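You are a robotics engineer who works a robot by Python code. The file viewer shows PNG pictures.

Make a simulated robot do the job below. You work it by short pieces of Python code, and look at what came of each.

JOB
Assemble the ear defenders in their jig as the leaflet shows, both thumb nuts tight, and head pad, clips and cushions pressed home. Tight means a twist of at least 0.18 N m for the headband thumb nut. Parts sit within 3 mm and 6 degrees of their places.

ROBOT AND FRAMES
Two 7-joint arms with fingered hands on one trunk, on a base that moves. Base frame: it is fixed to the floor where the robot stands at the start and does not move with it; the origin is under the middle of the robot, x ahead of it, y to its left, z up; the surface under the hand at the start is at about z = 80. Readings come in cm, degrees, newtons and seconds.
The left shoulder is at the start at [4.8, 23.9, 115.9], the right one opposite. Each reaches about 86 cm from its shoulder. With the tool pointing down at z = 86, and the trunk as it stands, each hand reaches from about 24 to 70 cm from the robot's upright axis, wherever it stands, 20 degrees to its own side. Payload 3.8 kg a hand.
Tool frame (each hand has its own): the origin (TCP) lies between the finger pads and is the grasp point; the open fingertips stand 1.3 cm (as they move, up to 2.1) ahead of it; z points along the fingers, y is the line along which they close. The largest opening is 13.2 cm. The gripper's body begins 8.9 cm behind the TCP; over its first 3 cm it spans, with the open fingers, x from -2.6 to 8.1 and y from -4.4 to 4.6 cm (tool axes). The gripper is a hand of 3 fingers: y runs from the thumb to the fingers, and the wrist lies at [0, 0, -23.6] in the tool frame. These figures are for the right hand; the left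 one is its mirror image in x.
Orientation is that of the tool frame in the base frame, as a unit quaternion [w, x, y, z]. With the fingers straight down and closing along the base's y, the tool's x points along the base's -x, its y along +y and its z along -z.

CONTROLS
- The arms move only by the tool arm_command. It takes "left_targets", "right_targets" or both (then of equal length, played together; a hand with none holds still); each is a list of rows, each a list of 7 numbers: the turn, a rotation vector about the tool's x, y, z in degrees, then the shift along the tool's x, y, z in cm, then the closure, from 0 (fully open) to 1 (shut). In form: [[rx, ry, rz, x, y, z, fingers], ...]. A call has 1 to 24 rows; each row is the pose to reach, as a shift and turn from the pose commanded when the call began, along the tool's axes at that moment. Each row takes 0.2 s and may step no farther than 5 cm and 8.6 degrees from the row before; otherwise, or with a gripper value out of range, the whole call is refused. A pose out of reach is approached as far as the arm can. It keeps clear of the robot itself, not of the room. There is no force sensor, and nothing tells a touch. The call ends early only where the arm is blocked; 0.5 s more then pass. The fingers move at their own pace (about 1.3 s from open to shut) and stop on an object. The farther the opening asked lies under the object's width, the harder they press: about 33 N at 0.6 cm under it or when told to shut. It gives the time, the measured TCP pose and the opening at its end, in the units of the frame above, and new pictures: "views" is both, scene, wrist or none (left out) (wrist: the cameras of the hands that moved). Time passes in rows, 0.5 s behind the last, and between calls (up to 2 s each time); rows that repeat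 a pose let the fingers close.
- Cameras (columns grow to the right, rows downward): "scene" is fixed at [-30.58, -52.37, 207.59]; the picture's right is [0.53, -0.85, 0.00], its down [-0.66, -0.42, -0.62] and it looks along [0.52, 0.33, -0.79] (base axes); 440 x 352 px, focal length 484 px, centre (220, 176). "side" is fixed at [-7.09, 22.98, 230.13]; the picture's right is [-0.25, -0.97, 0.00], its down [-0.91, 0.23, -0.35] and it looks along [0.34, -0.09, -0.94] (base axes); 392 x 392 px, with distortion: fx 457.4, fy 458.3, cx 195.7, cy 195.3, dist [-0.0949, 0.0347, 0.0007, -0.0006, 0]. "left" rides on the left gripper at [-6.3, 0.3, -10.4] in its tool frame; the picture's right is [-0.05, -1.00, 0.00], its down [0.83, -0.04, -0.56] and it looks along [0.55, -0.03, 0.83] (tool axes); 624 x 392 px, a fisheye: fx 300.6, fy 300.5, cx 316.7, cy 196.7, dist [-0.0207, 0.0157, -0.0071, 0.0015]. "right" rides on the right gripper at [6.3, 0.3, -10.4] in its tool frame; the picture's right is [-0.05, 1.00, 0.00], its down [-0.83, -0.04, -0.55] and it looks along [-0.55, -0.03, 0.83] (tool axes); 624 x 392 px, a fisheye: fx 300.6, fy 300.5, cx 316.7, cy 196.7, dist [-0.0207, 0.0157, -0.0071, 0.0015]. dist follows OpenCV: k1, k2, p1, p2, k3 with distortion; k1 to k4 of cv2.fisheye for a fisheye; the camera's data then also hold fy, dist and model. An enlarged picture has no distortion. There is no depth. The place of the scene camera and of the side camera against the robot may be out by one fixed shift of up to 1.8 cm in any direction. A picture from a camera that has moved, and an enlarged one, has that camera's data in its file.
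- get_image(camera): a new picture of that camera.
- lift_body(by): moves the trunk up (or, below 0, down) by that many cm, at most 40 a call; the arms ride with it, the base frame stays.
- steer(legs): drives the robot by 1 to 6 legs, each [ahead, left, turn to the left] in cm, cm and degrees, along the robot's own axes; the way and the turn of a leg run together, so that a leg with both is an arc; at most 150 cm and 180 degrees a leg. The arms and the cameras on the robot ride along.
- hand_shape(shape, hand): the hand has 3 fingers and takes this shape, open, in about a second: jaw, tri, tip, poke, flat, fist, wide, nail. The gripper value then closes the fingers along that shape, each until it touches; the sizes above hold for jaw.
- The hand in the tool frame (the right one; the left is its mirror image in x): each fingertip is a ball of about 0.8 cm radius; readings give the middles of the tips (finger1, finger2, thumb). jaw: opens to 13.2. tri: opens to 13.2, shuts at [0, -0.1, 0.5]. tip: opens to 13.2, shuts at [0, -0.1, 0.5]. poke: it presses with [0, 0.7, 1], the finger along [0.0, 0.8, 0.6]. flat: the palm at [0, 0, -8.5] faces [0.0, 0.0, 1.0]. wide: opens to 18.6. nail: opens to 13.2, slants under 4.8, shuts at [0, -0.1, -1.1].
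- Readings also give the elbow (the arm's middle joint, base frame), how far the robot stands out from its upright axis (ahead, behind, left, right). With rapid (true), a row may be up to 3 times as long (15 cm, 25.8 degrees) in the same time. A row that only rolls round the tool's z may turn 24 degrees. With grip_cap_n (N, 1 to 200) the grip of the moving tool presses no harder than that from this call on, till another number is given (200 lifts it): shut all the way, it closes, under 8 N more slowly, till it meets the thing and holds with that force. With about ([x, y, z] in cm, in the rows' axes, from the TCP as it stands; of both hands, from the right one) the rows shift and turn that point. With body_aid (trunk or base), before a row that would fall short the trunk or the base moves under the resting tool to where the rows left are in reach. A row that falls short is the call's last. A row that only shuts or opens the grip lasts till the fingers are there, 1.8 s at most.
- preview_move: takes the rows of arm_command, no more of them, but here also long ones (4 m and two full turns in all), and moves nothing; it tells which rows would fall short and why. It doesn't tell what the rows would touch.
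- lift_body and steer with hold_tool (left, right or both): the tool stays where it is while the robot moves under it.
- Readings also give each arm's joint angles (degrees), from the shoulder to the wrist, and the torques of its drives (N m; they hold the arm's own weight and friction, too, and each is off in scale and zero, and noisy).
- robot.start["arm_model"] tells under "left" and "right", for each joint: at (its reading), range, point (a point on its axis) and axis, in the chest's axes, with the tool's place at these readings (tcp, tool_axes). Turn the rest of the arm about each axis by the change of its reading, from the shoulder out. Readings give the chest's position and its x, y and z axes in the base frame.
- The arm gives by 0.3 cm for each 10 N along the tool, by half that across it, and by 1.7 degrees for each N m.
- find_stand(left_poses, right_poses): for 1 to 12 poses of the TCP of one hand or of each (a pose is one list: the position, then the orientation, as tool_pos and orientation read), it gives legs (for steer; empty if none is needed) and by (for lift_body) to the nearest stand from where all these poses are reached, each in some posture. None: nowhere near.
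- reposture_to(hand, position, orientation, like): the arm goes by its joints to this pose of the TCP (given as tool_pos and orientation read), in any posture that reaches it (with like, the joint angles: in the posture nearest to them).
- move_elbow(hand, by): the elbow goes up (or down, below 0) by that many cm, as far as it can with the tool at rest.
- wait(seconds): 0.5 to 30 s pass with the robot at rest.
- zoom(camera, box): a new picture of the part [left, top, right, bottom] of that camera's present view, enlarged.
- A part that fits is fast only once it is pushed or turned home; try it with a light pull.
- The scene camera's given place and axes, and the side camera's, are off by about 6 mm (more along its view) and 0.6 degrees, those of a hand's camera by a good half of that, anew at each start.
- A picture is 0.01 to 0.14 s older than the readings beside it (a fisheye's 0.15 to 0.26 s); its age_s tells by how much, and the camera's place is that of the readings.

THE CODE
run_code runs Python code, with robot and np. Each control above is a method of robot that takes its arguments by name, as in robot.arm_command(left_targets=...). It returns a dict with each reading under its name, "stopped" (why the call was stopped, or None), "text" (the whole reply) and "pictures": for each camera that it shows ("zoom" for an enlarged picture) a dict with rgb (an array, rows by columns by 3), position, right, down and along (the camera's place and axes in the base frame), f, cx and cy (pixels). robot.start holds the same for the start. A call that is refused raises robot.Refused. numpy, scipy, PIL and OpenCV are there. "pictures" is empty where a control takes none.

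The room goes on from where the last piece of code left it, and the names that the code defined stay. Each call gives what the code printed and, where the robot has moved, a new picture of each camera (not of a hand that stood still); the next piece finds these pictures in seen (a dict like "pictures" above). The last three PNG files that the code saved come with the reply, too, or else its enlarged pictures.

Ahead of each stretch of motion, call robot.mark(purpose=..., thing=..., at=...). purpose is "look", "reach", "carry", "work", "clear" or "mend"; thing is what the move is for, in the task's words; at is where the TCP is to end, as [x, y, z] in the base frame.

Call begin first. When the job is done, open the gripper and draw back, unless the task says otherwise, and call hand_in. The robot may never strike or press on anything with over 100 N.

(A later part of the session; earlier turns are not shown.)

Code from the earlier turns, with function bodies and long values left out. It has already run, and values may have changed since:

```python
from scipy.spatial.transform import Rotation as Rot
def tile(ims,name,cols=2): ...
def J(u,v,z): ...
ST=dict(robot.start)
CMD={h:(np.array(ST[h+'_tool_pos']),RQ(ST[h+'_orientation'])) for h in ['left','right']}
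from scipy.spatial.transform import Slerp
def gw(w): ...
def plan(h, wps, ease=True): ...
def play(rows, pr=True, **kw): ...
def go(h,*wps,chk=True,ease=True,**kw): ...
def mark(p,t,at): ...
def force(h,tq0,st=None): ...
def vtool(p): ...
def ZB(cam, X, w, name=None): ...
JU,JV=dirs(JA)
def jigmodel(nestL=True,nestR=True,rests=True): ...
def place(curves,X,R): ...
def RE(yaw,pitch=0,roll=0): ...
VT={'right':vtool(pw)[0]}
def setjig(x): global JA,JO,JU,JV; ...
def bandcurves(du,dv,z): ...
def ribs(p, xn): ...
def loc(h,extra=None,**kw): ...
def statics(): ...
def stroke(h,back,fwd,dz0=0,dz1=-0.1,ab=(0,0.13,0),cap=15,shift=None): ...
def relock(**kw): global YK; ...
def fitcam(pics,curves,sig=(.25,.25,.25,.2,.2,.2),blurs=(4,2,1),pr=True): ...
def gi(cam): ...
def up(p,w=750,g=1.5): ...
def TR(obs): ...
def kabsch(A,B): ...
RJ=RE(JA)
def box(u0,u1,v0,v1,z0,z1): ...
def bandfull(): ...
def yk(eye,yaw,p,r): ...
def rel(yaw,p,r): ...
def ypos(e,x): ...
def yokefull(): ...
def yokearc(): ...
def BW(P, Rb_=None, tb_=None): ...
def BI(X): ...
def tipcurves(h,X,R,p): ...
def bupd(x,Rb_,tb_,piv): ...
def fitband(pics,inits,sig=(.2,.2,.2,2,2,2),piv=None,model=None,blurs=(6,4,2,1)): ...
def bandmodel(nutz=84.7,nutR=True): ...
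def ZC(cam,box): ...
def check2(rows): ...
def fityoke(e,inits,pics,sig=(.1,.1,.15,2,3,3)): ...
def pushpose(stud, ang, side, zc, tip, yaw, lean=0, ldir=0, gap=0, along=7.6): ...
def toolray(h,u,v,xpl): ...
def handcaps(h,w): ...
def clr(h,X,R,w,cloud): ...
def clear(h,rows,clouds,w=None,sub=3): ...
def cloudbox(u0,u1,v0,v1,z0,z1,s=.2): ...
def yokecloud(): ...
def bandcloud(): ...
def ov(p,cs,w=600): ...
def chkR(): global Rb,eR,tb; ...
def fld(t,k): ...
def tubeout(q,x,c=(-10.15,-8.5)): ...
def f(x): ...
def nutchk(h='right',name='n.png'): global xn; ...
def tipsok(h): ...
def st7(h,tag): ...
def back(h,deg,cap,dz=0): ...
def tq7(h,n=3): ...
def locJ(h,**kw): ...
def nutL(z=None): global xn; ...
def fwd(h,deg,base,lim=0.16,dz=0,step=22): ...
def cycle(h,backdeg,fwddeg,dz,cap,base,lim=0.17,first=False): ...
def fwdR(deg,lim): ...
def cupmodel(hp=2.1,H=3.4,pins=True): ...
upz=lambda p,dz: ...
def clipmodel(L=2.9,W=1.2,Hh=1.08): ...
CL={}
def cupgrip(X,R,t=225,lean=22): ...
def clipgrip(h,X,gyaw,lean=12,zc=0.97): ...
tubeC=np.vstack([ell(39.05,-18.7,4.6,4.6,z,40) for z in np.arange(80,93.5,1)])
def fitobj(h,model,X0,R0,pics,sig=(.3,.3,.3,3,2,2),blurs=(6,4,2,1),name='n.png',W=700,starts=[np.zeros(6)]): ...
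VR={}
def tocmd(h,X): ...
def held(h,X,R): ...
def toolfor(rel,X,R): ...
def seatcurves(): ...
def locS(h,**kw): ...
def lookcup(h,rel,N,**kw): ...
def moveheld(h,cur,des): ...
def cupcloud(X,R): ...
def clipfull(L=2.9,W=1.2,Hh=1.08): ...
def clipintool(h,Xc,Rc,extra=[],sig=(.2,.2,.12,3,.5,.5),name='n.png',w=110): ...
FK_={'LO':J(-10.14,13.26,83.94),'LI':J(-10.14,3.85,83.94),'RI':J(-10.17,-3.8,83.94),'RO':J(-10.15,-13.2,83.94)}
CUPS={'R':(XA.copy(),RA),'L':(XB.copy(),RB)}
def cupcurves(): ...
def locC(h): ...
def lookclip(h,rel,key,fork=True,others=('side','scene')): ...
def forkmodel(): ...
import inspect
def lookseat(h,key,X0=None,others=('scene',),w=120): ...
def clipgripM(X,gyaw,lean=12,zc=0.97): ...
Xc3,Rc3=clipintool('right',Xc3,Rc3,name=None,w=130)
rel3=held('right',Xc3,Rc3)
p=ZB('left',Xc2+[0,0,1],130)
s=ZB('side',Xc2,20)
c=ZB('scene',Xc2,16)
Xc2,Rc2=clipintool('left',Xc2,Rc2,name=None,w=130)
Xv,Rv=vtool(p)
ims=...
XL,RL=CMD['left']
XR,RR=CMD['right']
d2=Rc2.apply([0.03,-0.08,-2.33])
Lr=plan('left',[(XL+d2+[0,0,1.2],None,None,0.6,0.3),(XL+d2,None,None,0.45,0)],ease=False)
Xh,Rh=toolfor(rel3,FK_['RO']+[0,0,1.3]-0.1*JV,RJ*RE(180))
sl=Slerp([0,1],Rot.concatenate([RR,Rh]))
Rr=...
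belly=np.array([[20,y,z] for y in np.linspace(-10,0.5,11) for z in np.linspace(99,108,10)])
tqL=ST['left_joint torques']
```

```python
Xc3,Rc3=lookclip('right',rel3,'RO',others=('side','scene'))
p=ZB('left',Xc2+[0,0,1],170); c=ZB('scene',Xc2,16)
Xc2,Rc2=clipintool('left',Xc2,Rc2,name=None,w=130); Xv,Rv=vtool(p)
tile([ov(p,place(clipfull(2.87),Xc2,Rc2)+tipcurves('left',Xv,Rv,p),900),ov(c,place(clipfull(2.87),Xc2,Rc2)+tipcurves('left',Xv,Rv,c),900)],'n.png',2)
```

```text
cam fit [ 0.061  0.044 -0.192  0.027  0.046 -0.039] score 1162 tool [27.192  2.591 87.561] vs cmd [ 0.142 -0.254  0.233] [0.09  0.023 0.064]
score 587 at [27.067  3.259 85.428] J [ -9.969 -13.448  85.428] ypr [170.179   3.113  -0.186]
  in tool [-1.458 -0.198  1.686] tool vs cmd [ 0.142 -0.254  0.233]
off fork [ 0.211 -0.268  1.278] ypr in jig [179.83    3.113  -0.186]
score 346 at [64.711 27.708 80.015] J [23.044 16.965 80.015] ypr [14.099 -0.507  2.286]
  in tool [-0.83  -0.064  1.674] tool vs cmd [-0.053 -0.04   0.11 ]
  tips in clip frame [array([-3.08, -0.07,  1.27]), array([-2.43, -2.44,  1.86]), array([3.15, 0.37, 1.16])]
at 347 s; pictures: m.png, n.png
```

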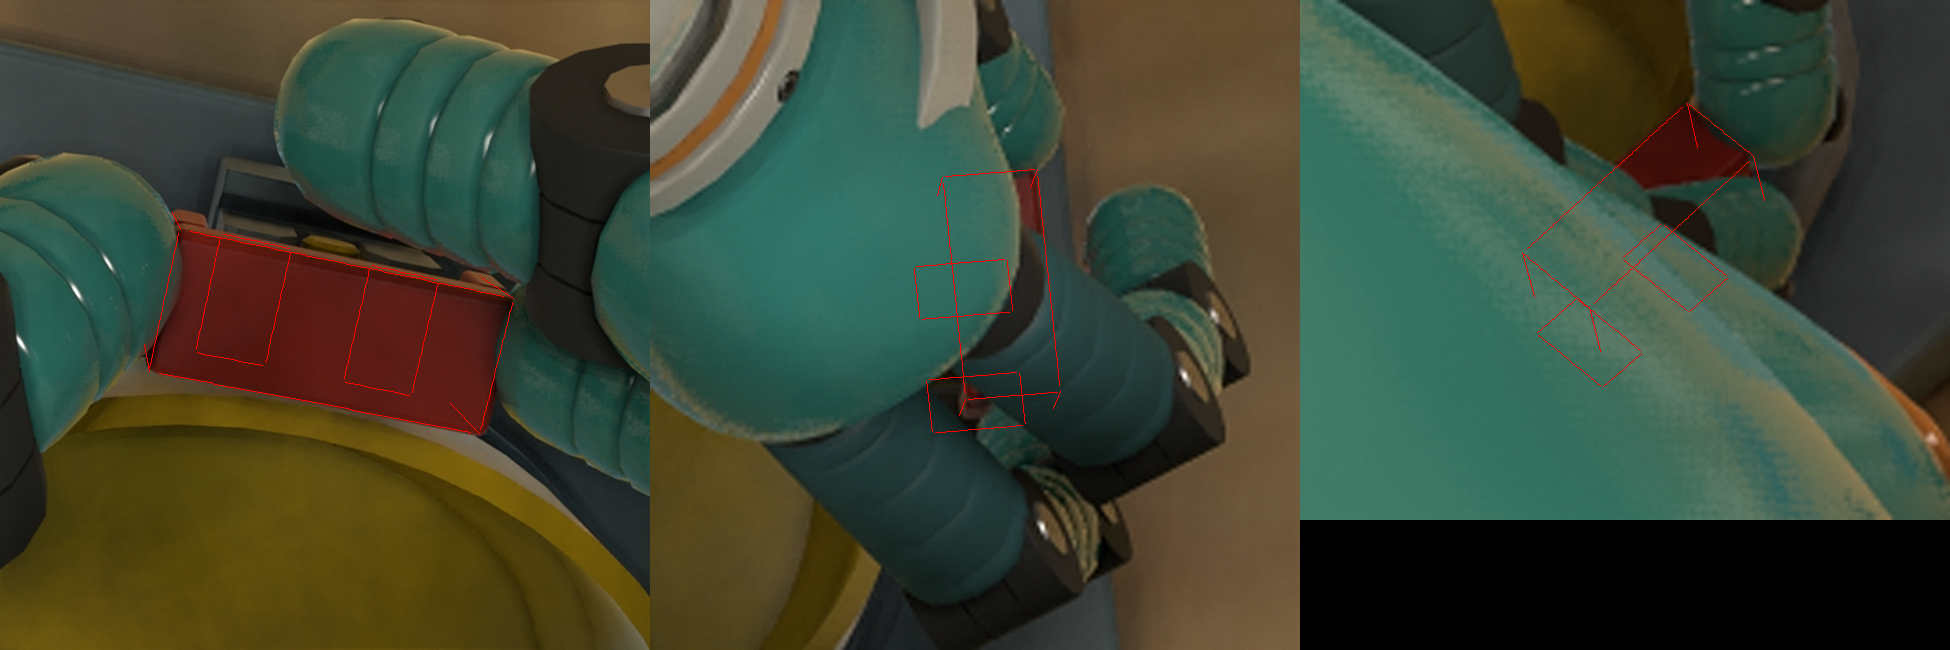

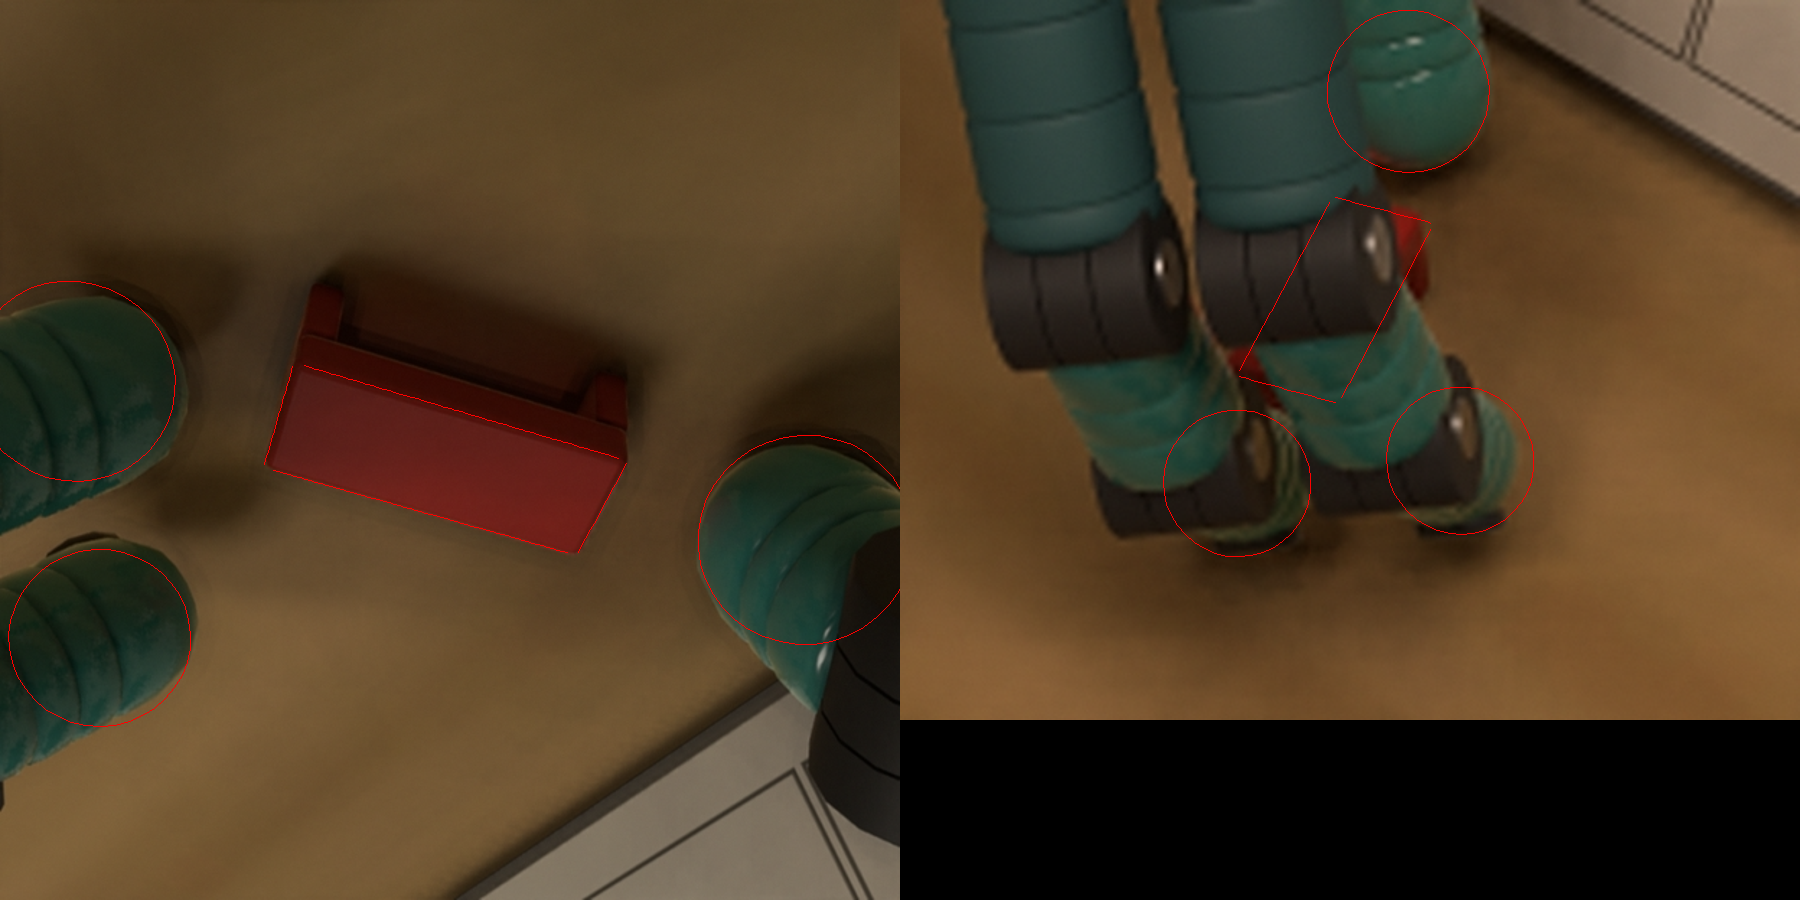

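```python
XL,RL=CMD['left']; XR,RR=CMD['right']
Lr=plan('left',[(XL+[0,0,-0.14],None,None,0.15,0)],ease=False); Lr+=[(Lr[-1][0],RL,1.0)]
d=-0.2*JU+0.2*JV+np.array([0,0,-0.98])
Rr=plan('right',[(XR+d+[0,0,0.55],None,1.0,0.25,0.1),(XR+d,None,None,0.12,0)],ease=False)
cupR=cupcloud(*CUPS['R']); clear('right',[(tocmd('right',VT['right'])+(VT['right']-XR)+d+[0,0,-1.0],RR,1.0)],{'cup':cupR},w=2.5)
print(len(Rr)); rel3=(held('right',Xc3,Rc3)[0],rel3[1])
r=play({'left':Lr,'right':Rr},grip_cap_n=6)
```

```text
{'cup': (np.float64(0.47), 'cap', 10, 'row', 1.0)}
7
t=348.6 left at [65.1  27.44 81.66] d=[0.084 0.091 0.085] dR=[ 0.121 -0.226 -0.25 ] w=1.82 elbow=[34.36, 32.59, 110.22] v=16.7
   q=[85.1, 46.2, -69.9, 35.4, -79.9, 75.4, 32.5] tq=[15.26, 6.6, 3.45, 0.13, 0.19, 0.12, -0.19]
   tips=[[-1.21, 2.2, 0.44], [1.21, 0.8, 0.58], [0.01, -2.04, 0.41]]
t=348.6 right at [27.01  2.96 86.35] d=[ 0.123 -0.116  0.002] dR=[ 0.174 -0.036  0.004] w=1.79 elbow=[35.61, -15.59, 115.29] v=-30.6
   q=[108.8, 4.7, -87.7, 91.8, 100.1, -96.7, -78.0] tq=[14.58, 4.59, 4.13, 0.88, 0.36, -0.25, -0.07]
   tips=[[1.29, 0.46, 0.39], [-1.33, 2.02, 0.41], [0.08, -2.08, 0.41]]
at 349 s; pictures: scene, right, left, side
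```

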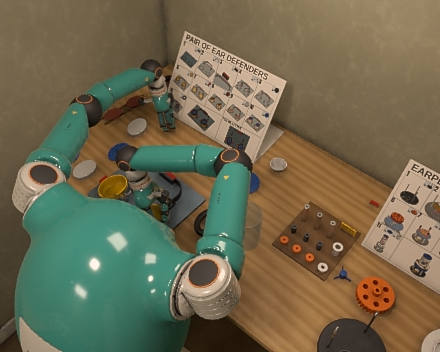

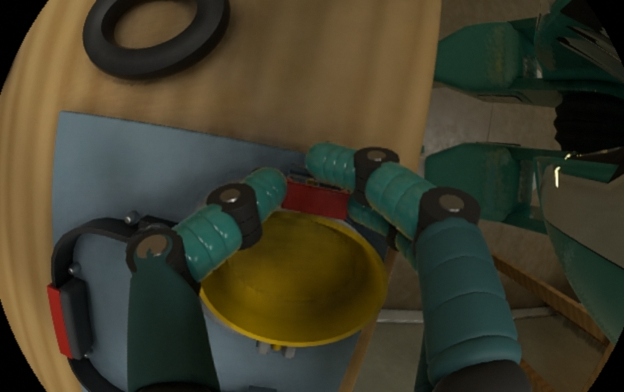

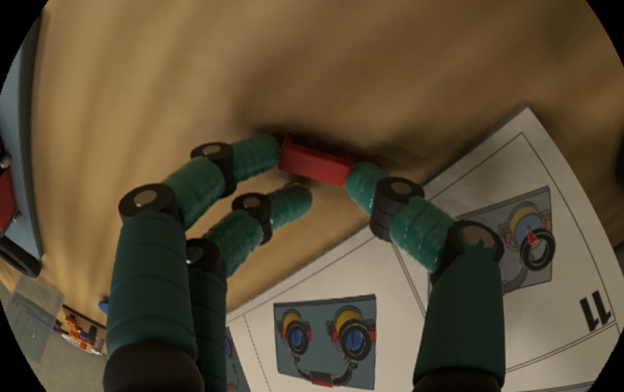

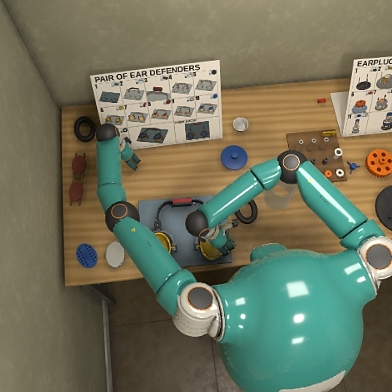

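```python
Xc3,Rc3=lookclip('right',rel3,'RO',others=('scene',))
p=ZB('left',Xc2+[0,0,1],170); b=ZB('right',FK_['RO']+[0,0,.5]-0.5*JV,90)
Xc2,Rc2=clipintool('left',Xc2,Rc2,name=None,w=130); Xv,Rv=vtool(p); rel2=held('left',Xc2,Rc2)
tile([ov(p,place(clipfull(2.87),Xc2,Rc2)+tipcurves('left',Xv,Rv,p),900),up(b,900,1.7)],'n.png',2)
```

```text
cam fit [-0.028 -0.028  0.13   0.102  0.036  0.05 ] score 1246 tool [26.881  2.973 86.37 ] vs cmd [-0.005 -0.103  0.023] [ 0.048 -0.076  0.017]
score 481 at [26.819  3.549 84.469] J [-10.263 -13.204  84.469] ypr [169.715   4.775   2.064]
  in tool [-1.277 -0.22   1.507] tool vs cmd [-0.005 -0.103  0.023]
off fork [-0.083 -0.024  0.319] ypr in jig [179.365   4.775   2.064]
score 342 at [64.586 27.545 80.058] J [22.947 16.783 80.058] ypr [14.215 -1.016  2.567]
  in tool [-0.808 -0.006  1.572] tool vs cmd [-0.133 -0.184  0.184]
  tips in clip frame [array([-2.22,  0.12,  1.17]), array([-0.25, -1.84,  1.51]), array([2.19, 0.02, 1.16])]
at 349 s; pictures: m.png, n.png
```

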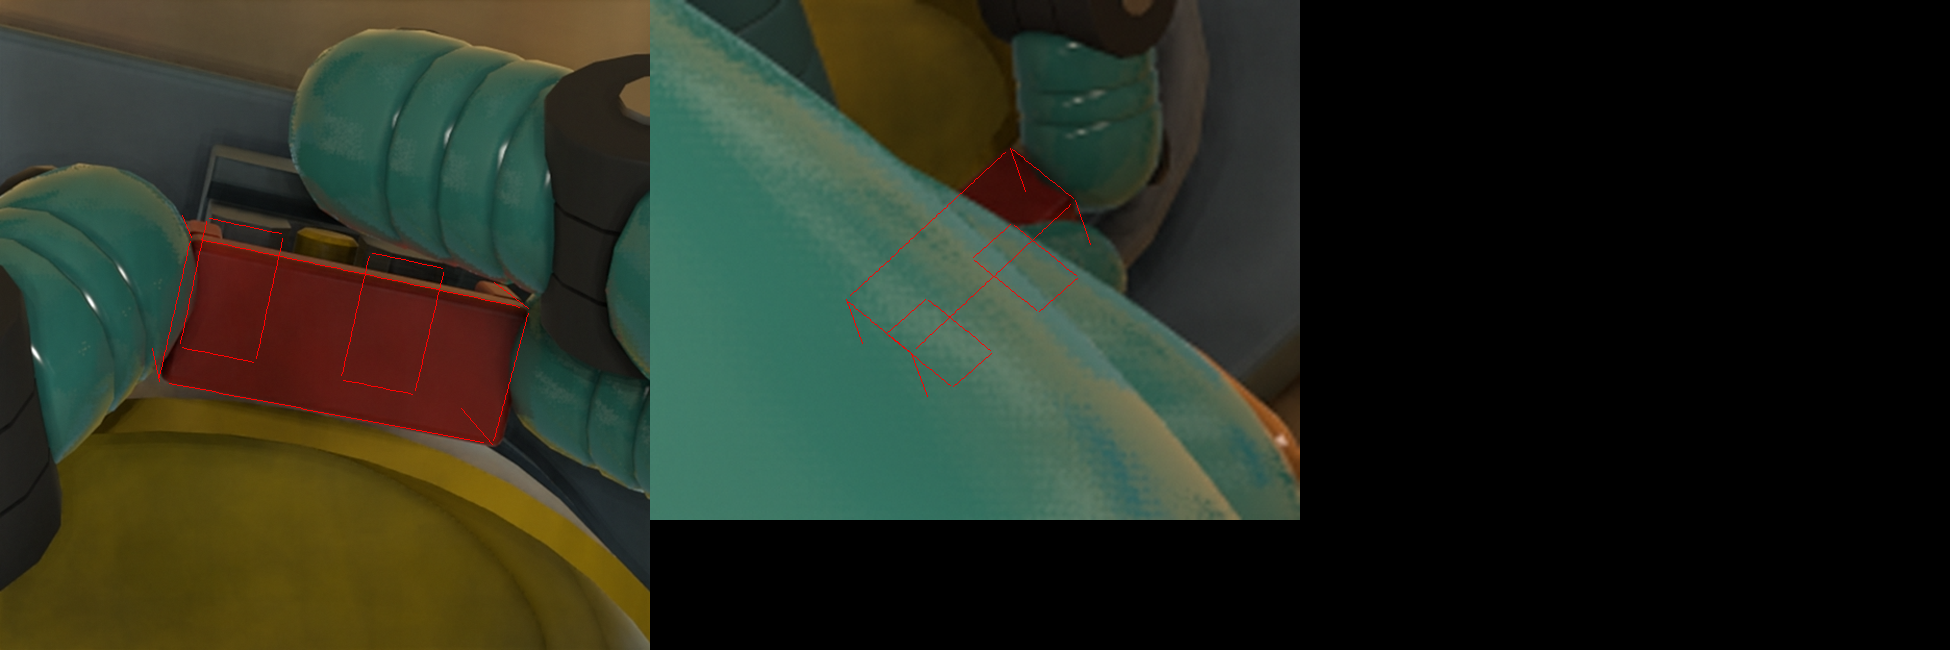

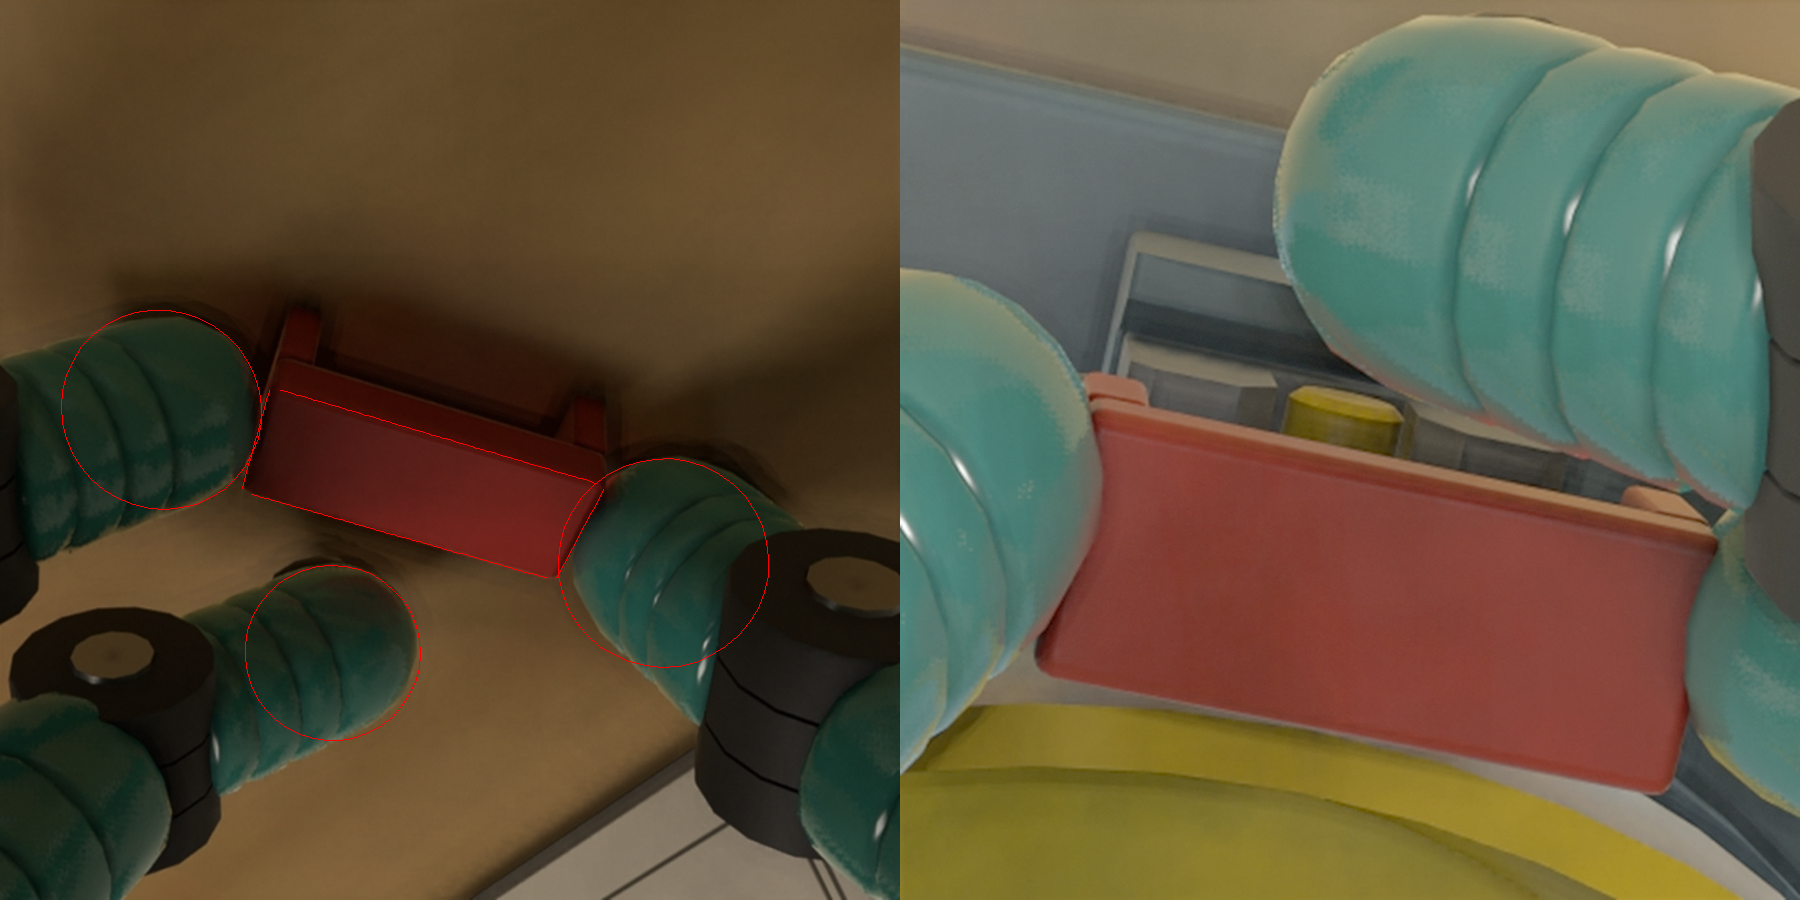

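```python
h='right'; XR,RR=CMD[h]; tqR=ST['right_joint torques']
X1=XR+0.16*JU-0.04*JV+[0,0,-0.08]
r=go(h,(X1,None,None,0.1,0),(X1+[0,0,-0.82],None,None,0.22,0),ease=False); print(force(h,tqR))
```

```text
6 rows; every row is in reach
t=350.3 right at [26.94  3.   85.47] d=[-0.098 -0.01   0.022] dR=[ 0.174 -0.036  0.004] w=1.79 elbow=[35.64, -15.5, 114.83] v=-30.5
   q=[108.0, 4.4, -88.4, 91.2, 99.2, -96.2, -78.3] tq=[14.59, 4.51, 4.2, 1.06, 0.37, -0.25, -0.07]
   tips=[[1.29, 0.46, 0.39], [-1.33, 2.02, 0.41], [0.08, -2.08, 0.41]]
[ 0.226  0.005 -0.124 -0.009  0.036 -0.018]
at 350 s; pictures: scene, right, side
```

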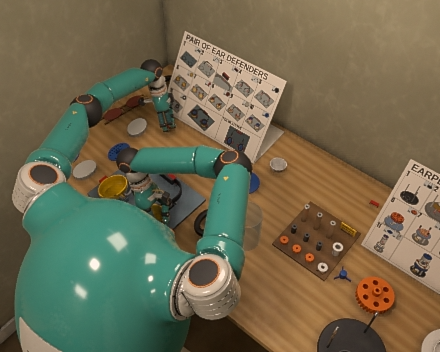

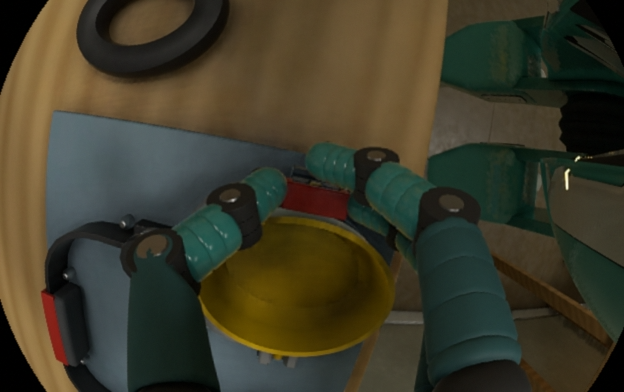

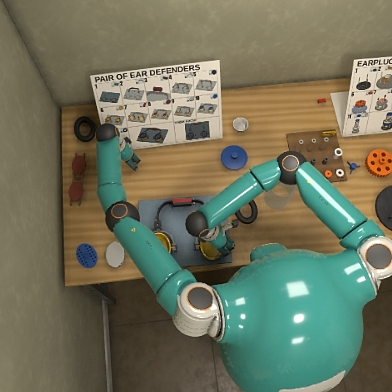

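```python
Xc3,Rc3=lookclip('right',rel3,'RO',others=('scene',))
b=ZB('right',FK_['RO']+[0,0,.5]-0.5*JV,90); tile([up(b,900,1.7)],'n.png',1)
```

```text
cam fit [ 0.139 -0.005  0.014  0.069  0.14  -0.07 ] score 1105 tool [26.918  2.857 85.67 ] vs cmd [-0.12  -0.152  0.222] [0.059 0.152 0.078]
score 468 at [26.85   3.492 83.742] J [-10.222 -13.256  83.742] ypr [169.724   4.656  -0.591]
  in tool [-1.339 -0.232  1.508] tool vs cmd [-0.12  -0.152  0.222]
off fork [-0.042 -0.076 -0.408] ypr in jig [179.375   4.656  -0.591]
at 350 s; pictures: m.png, n.png
```

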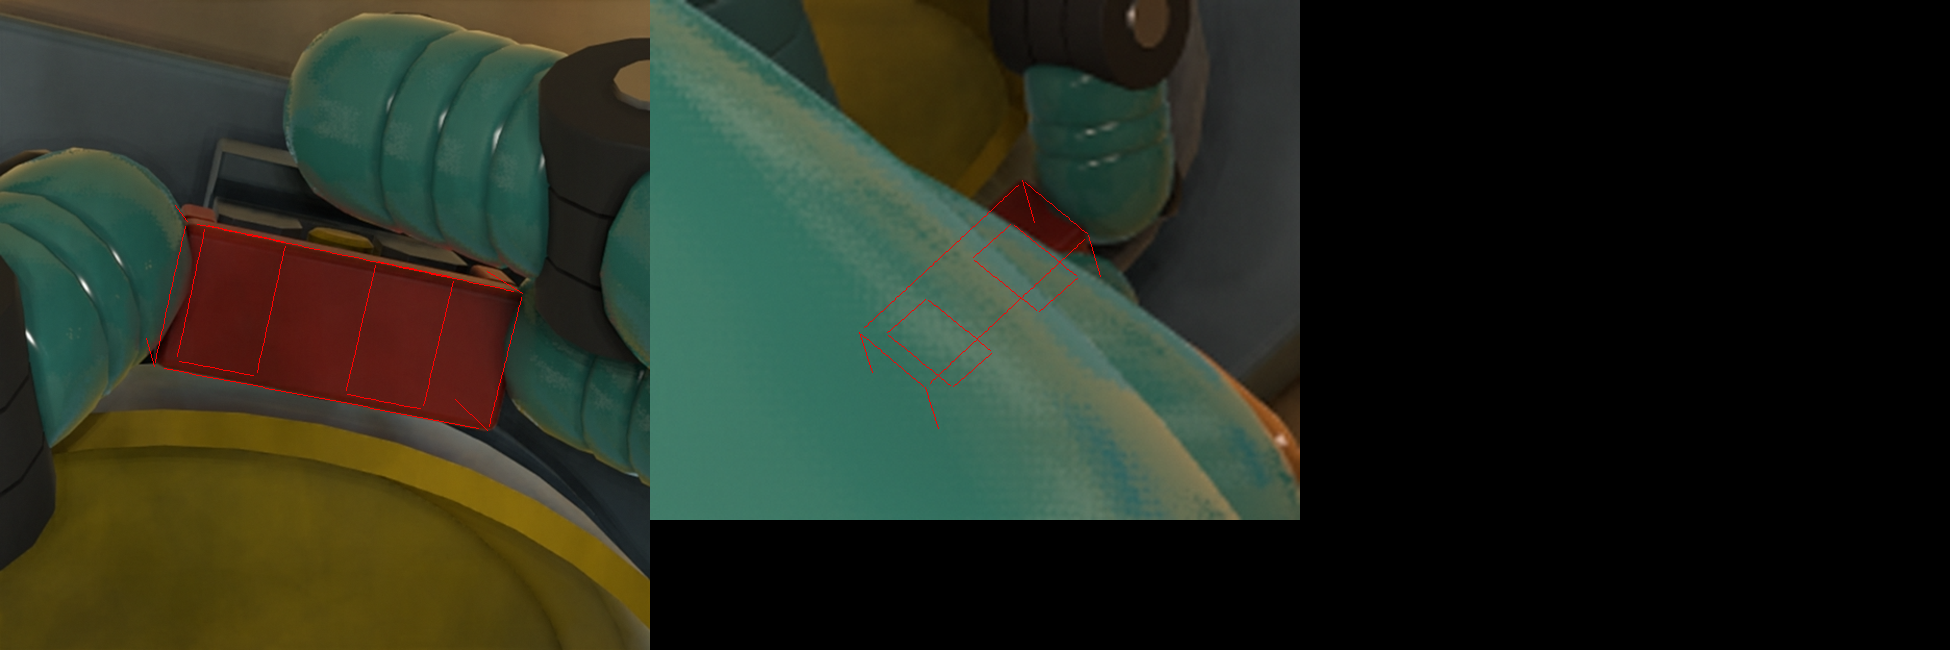

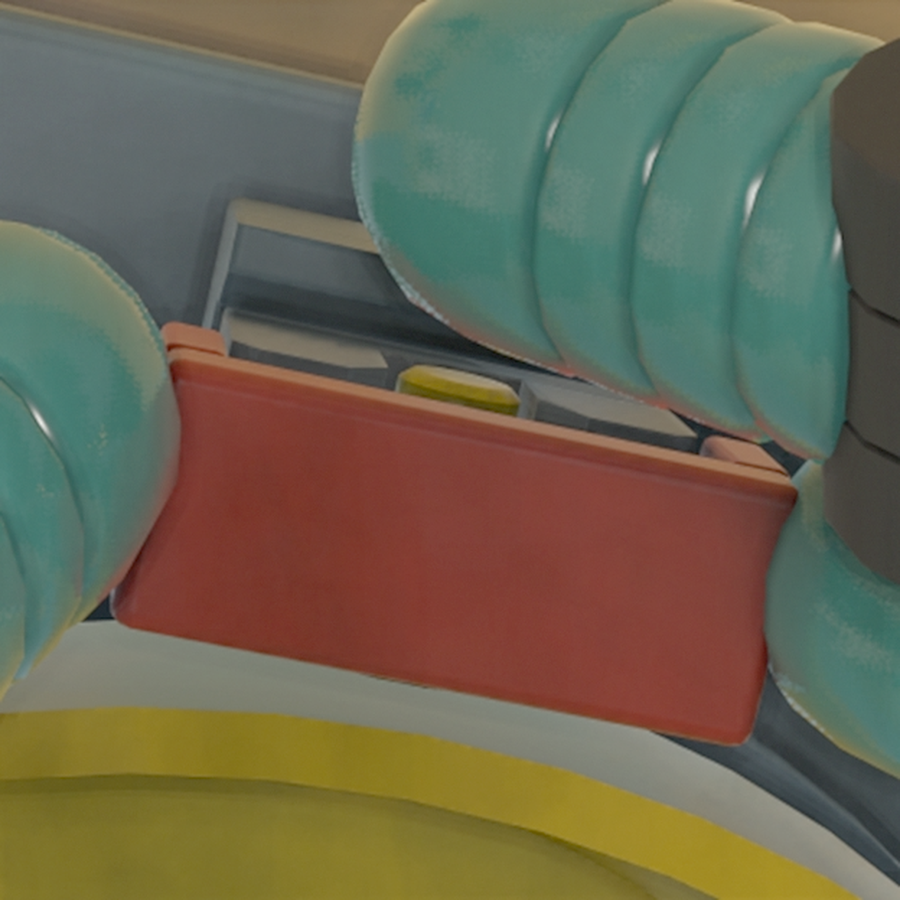

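```python
def pressrows(h,key,tip,out,depth=1.55):
    X0,R0=CMD[h]; c=FK_[key]+out*JV; c[2]=85.4
    Xc=tocmd(h,c-VR[h].apply(tip)); Xh=Xc+[0,0,0.85]; print('hover',Xh-X0,'contact',Xc)
    g=gw(3.9)
    rows=[(X0,R0,g)]+plan(h,[(np.r_[X0[:2],X0[2]+0.75*(Xh[2]-X0[2])],None,g,0.8,0.3),(Xh,None,g,0.8,0)],ease=False)+[(Xh,R0,1.0)]
    rows+=[(Xc+[0,0,z],R0,1.0) for z in (0.35,-0.1,-0.5,-0.9,-1.25,-depth)]
    return rows
h='right'; rows=pressrows(h,'RO',np.array([-1.2,-0.25,0.15]),-0.1); print(len(rows))
mark('work','press clip 3 home',rows[-1][0]+[0,0,1.3]); tqR=ST['right_joint torques']
r=play({h:rows},grip_cap_n=200); print(force(h,tqR))
```

```text
hover [-0.098 -0.453  1.216] contact [26.94   2.556 85.814]
10
t=355.4 right at [26.35  2.33 85.78] d=[-0.59  -0.226  1.516] dR=[0.423 0.453 0.3  ] w=0.0 elbow=[36.1, -16.15, 115.2] v=-31.1
   q=[108.3, 5.5, -88.6, 93.4, 100.0, -95.6, -78.0] tq=[7.63, 3.62, -2.97, -4.37, -5.27, 4.81, 0.08]
   tips=[[1.19, -0.21, 0.2], [-1.2, -0.23, -0.1], [-0.01, 0.29, -0.07]]
[-12.527 -12.665  42.794   0.063   0.016   0.153]
at 355 s; pictures: scene, right, side
```

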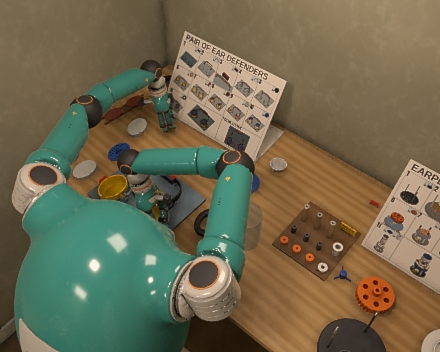

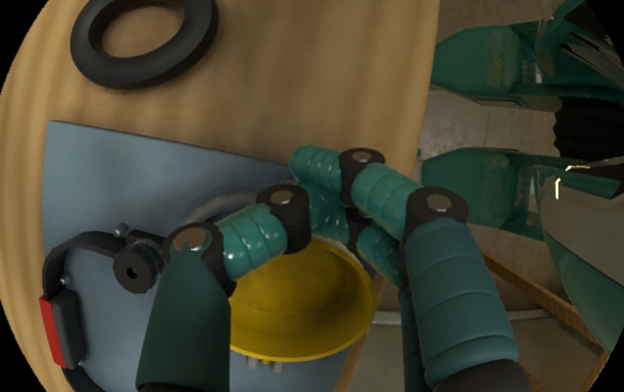

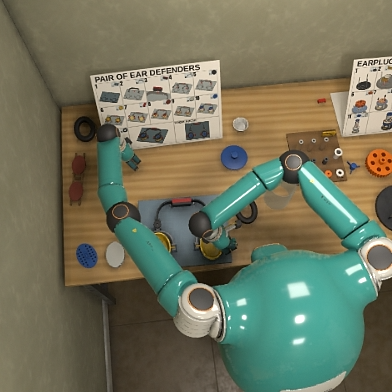

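```python
Xc3,Rc3=lookseat('right','RO',others=('scene','side'))
```

```text
cam fit [-0.205 -0.214 -0.001  0.025  0.194 -0.337] score 1087 tool [26.509  1.991 85.782] vs cmd [-0.431 -0.565  1.518] [0.442 0.58  0.787]
score 179 at [26.966  3.654 83.194] J [-10.134 -13.076  83.194] ypr [-5.916  1.11  -0.541]
  in tool [-2.435 -0.972  1.672] tool vs cmd [-0.431 -0.565  1.518]
off fork [ 0.046  0.104 -0.956] ypr in jig [ 3.735  1.11  -0.541]
tips J-fork [array([ 0.44, -2.67,  1.88]), array([-0.27, -0.46,  1.23]), array([-0.41, -1.66,  1.73])]
at 355 s; pictures: m.png
```

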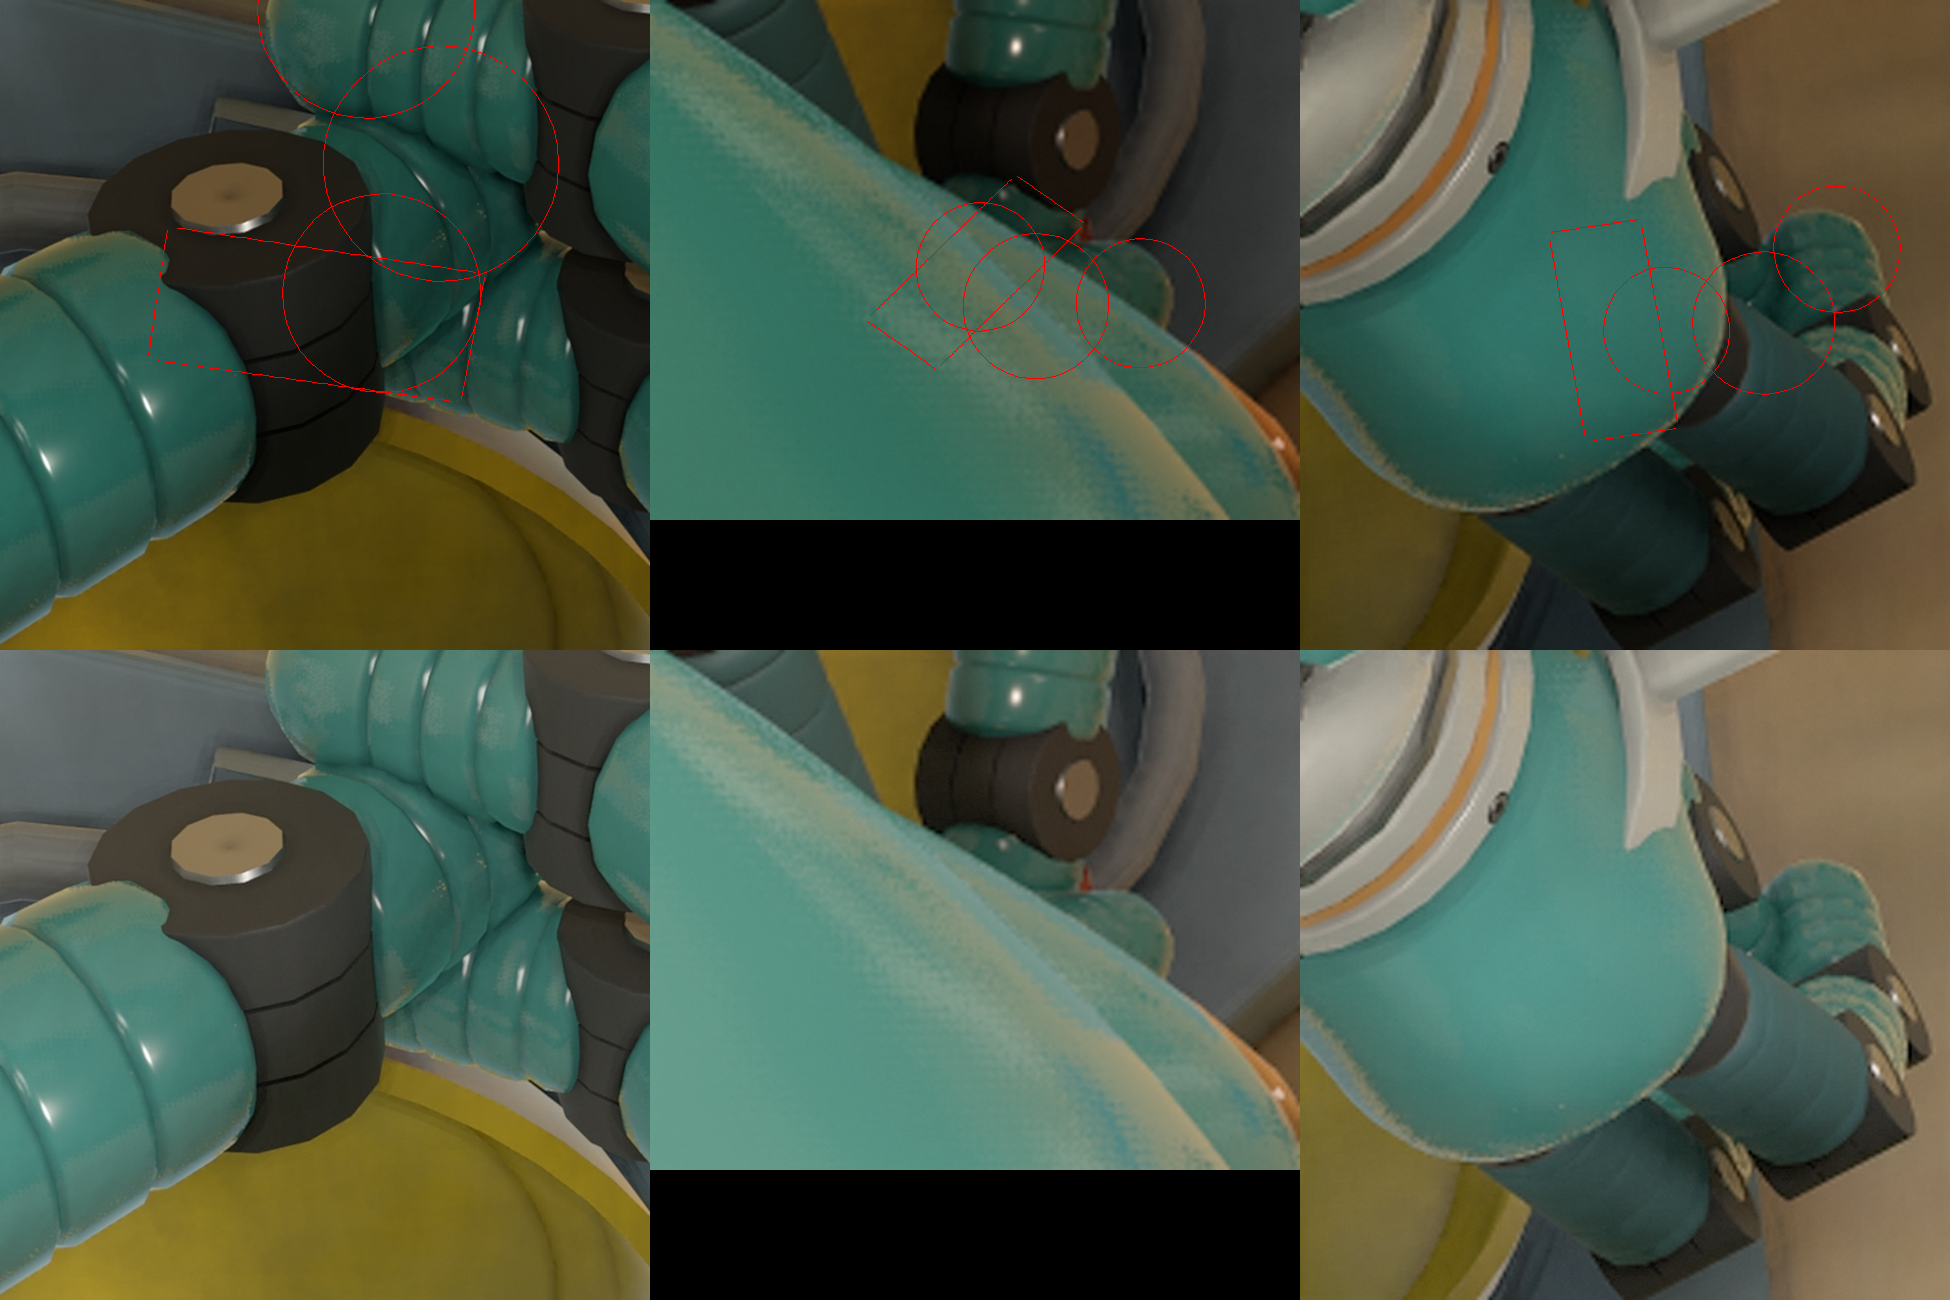

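```python
h='right'; XR,RR=CMD[h]
mark('clear','clip 3',XR+[0,-1,5.5])
r=go(h,(XR+[-0.1,-0.05,2.4],None,1.0,1.2,0.3),(XR+[0.2,-0.9,5.5],None,gw(4.4),1.4,0),ease=False)
```

```text
5 rows; every row is in reach
t=356.9 right at [27.09  1.57 89.78] d=[-0.05  -0.086  0.016] dR=[ 0.187 -0.056 -0.08 ] w=4.4 elbow=[36.37, -17.31, 117.38] v=-32.2
   q=[111.3, 8.9, -84.6, 96.6, 103.0, -98.9, -76.7] tq=[13.67, 4.73, 4.49, 0.61, 0.37, -0.27, -0.1]
   tips=[[1.23, 2.89, 0.52], [-1.19, 3.01, 0.54], [0.0, -3.15, 0.43]]
at 357 s; pictures: scene, right, side
```

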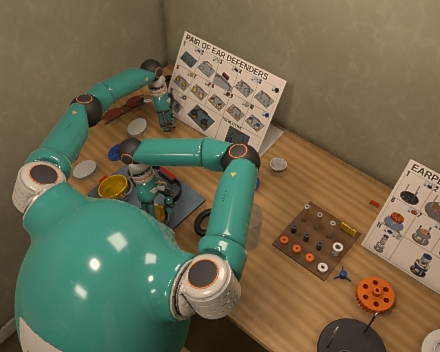

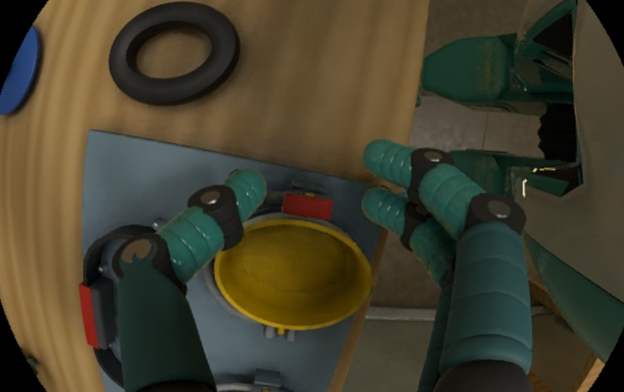

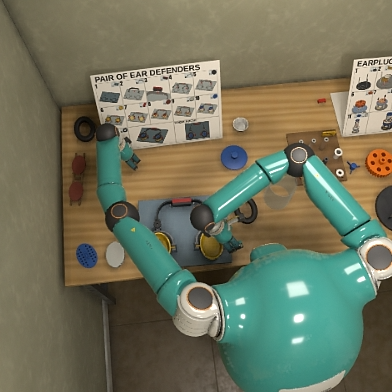

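```python
Xc3,Rc3=lookseat('right','RO',others=('scene','side'),w=80)
s=ZB('side',J(-5,0,82),110); c=ZB('scene',J(-3,3,82),110); tile([ov(q,jigmodel(nestL=False,nestR=False)+cupcurves(),950) for q in (s,c)],'n.png',2)
```

```text
cam fit [-0.055  0.097  0.122  0.054  0.139 -0.004] score 1390 tool [27.129  1.597 89.903] vs cmd [-0.012 -0.06   0.14 ] [ 0.143  0.06  -0.039]
score 514 at [26.826  3.389 83.685] J [-10.229 -13.361  83.685] ypr [-6.521  7.33  -4.619]
  in tool [-4.096 -0.625  4.98 ] tool vs cmd [-0.012 -0.06   0.14 ]
off fork [-0.049 -0.181 -0.465] ypr in jig [ 3.13   7.33  -4.619]
tips J-fork [array([-1.86, -3.94,  6.11]), array([-2.68, -1.87,  5.16]), array([ 3.56, -1.24,  4.98])]
at 357 s; pictures: m.png, n.png
```

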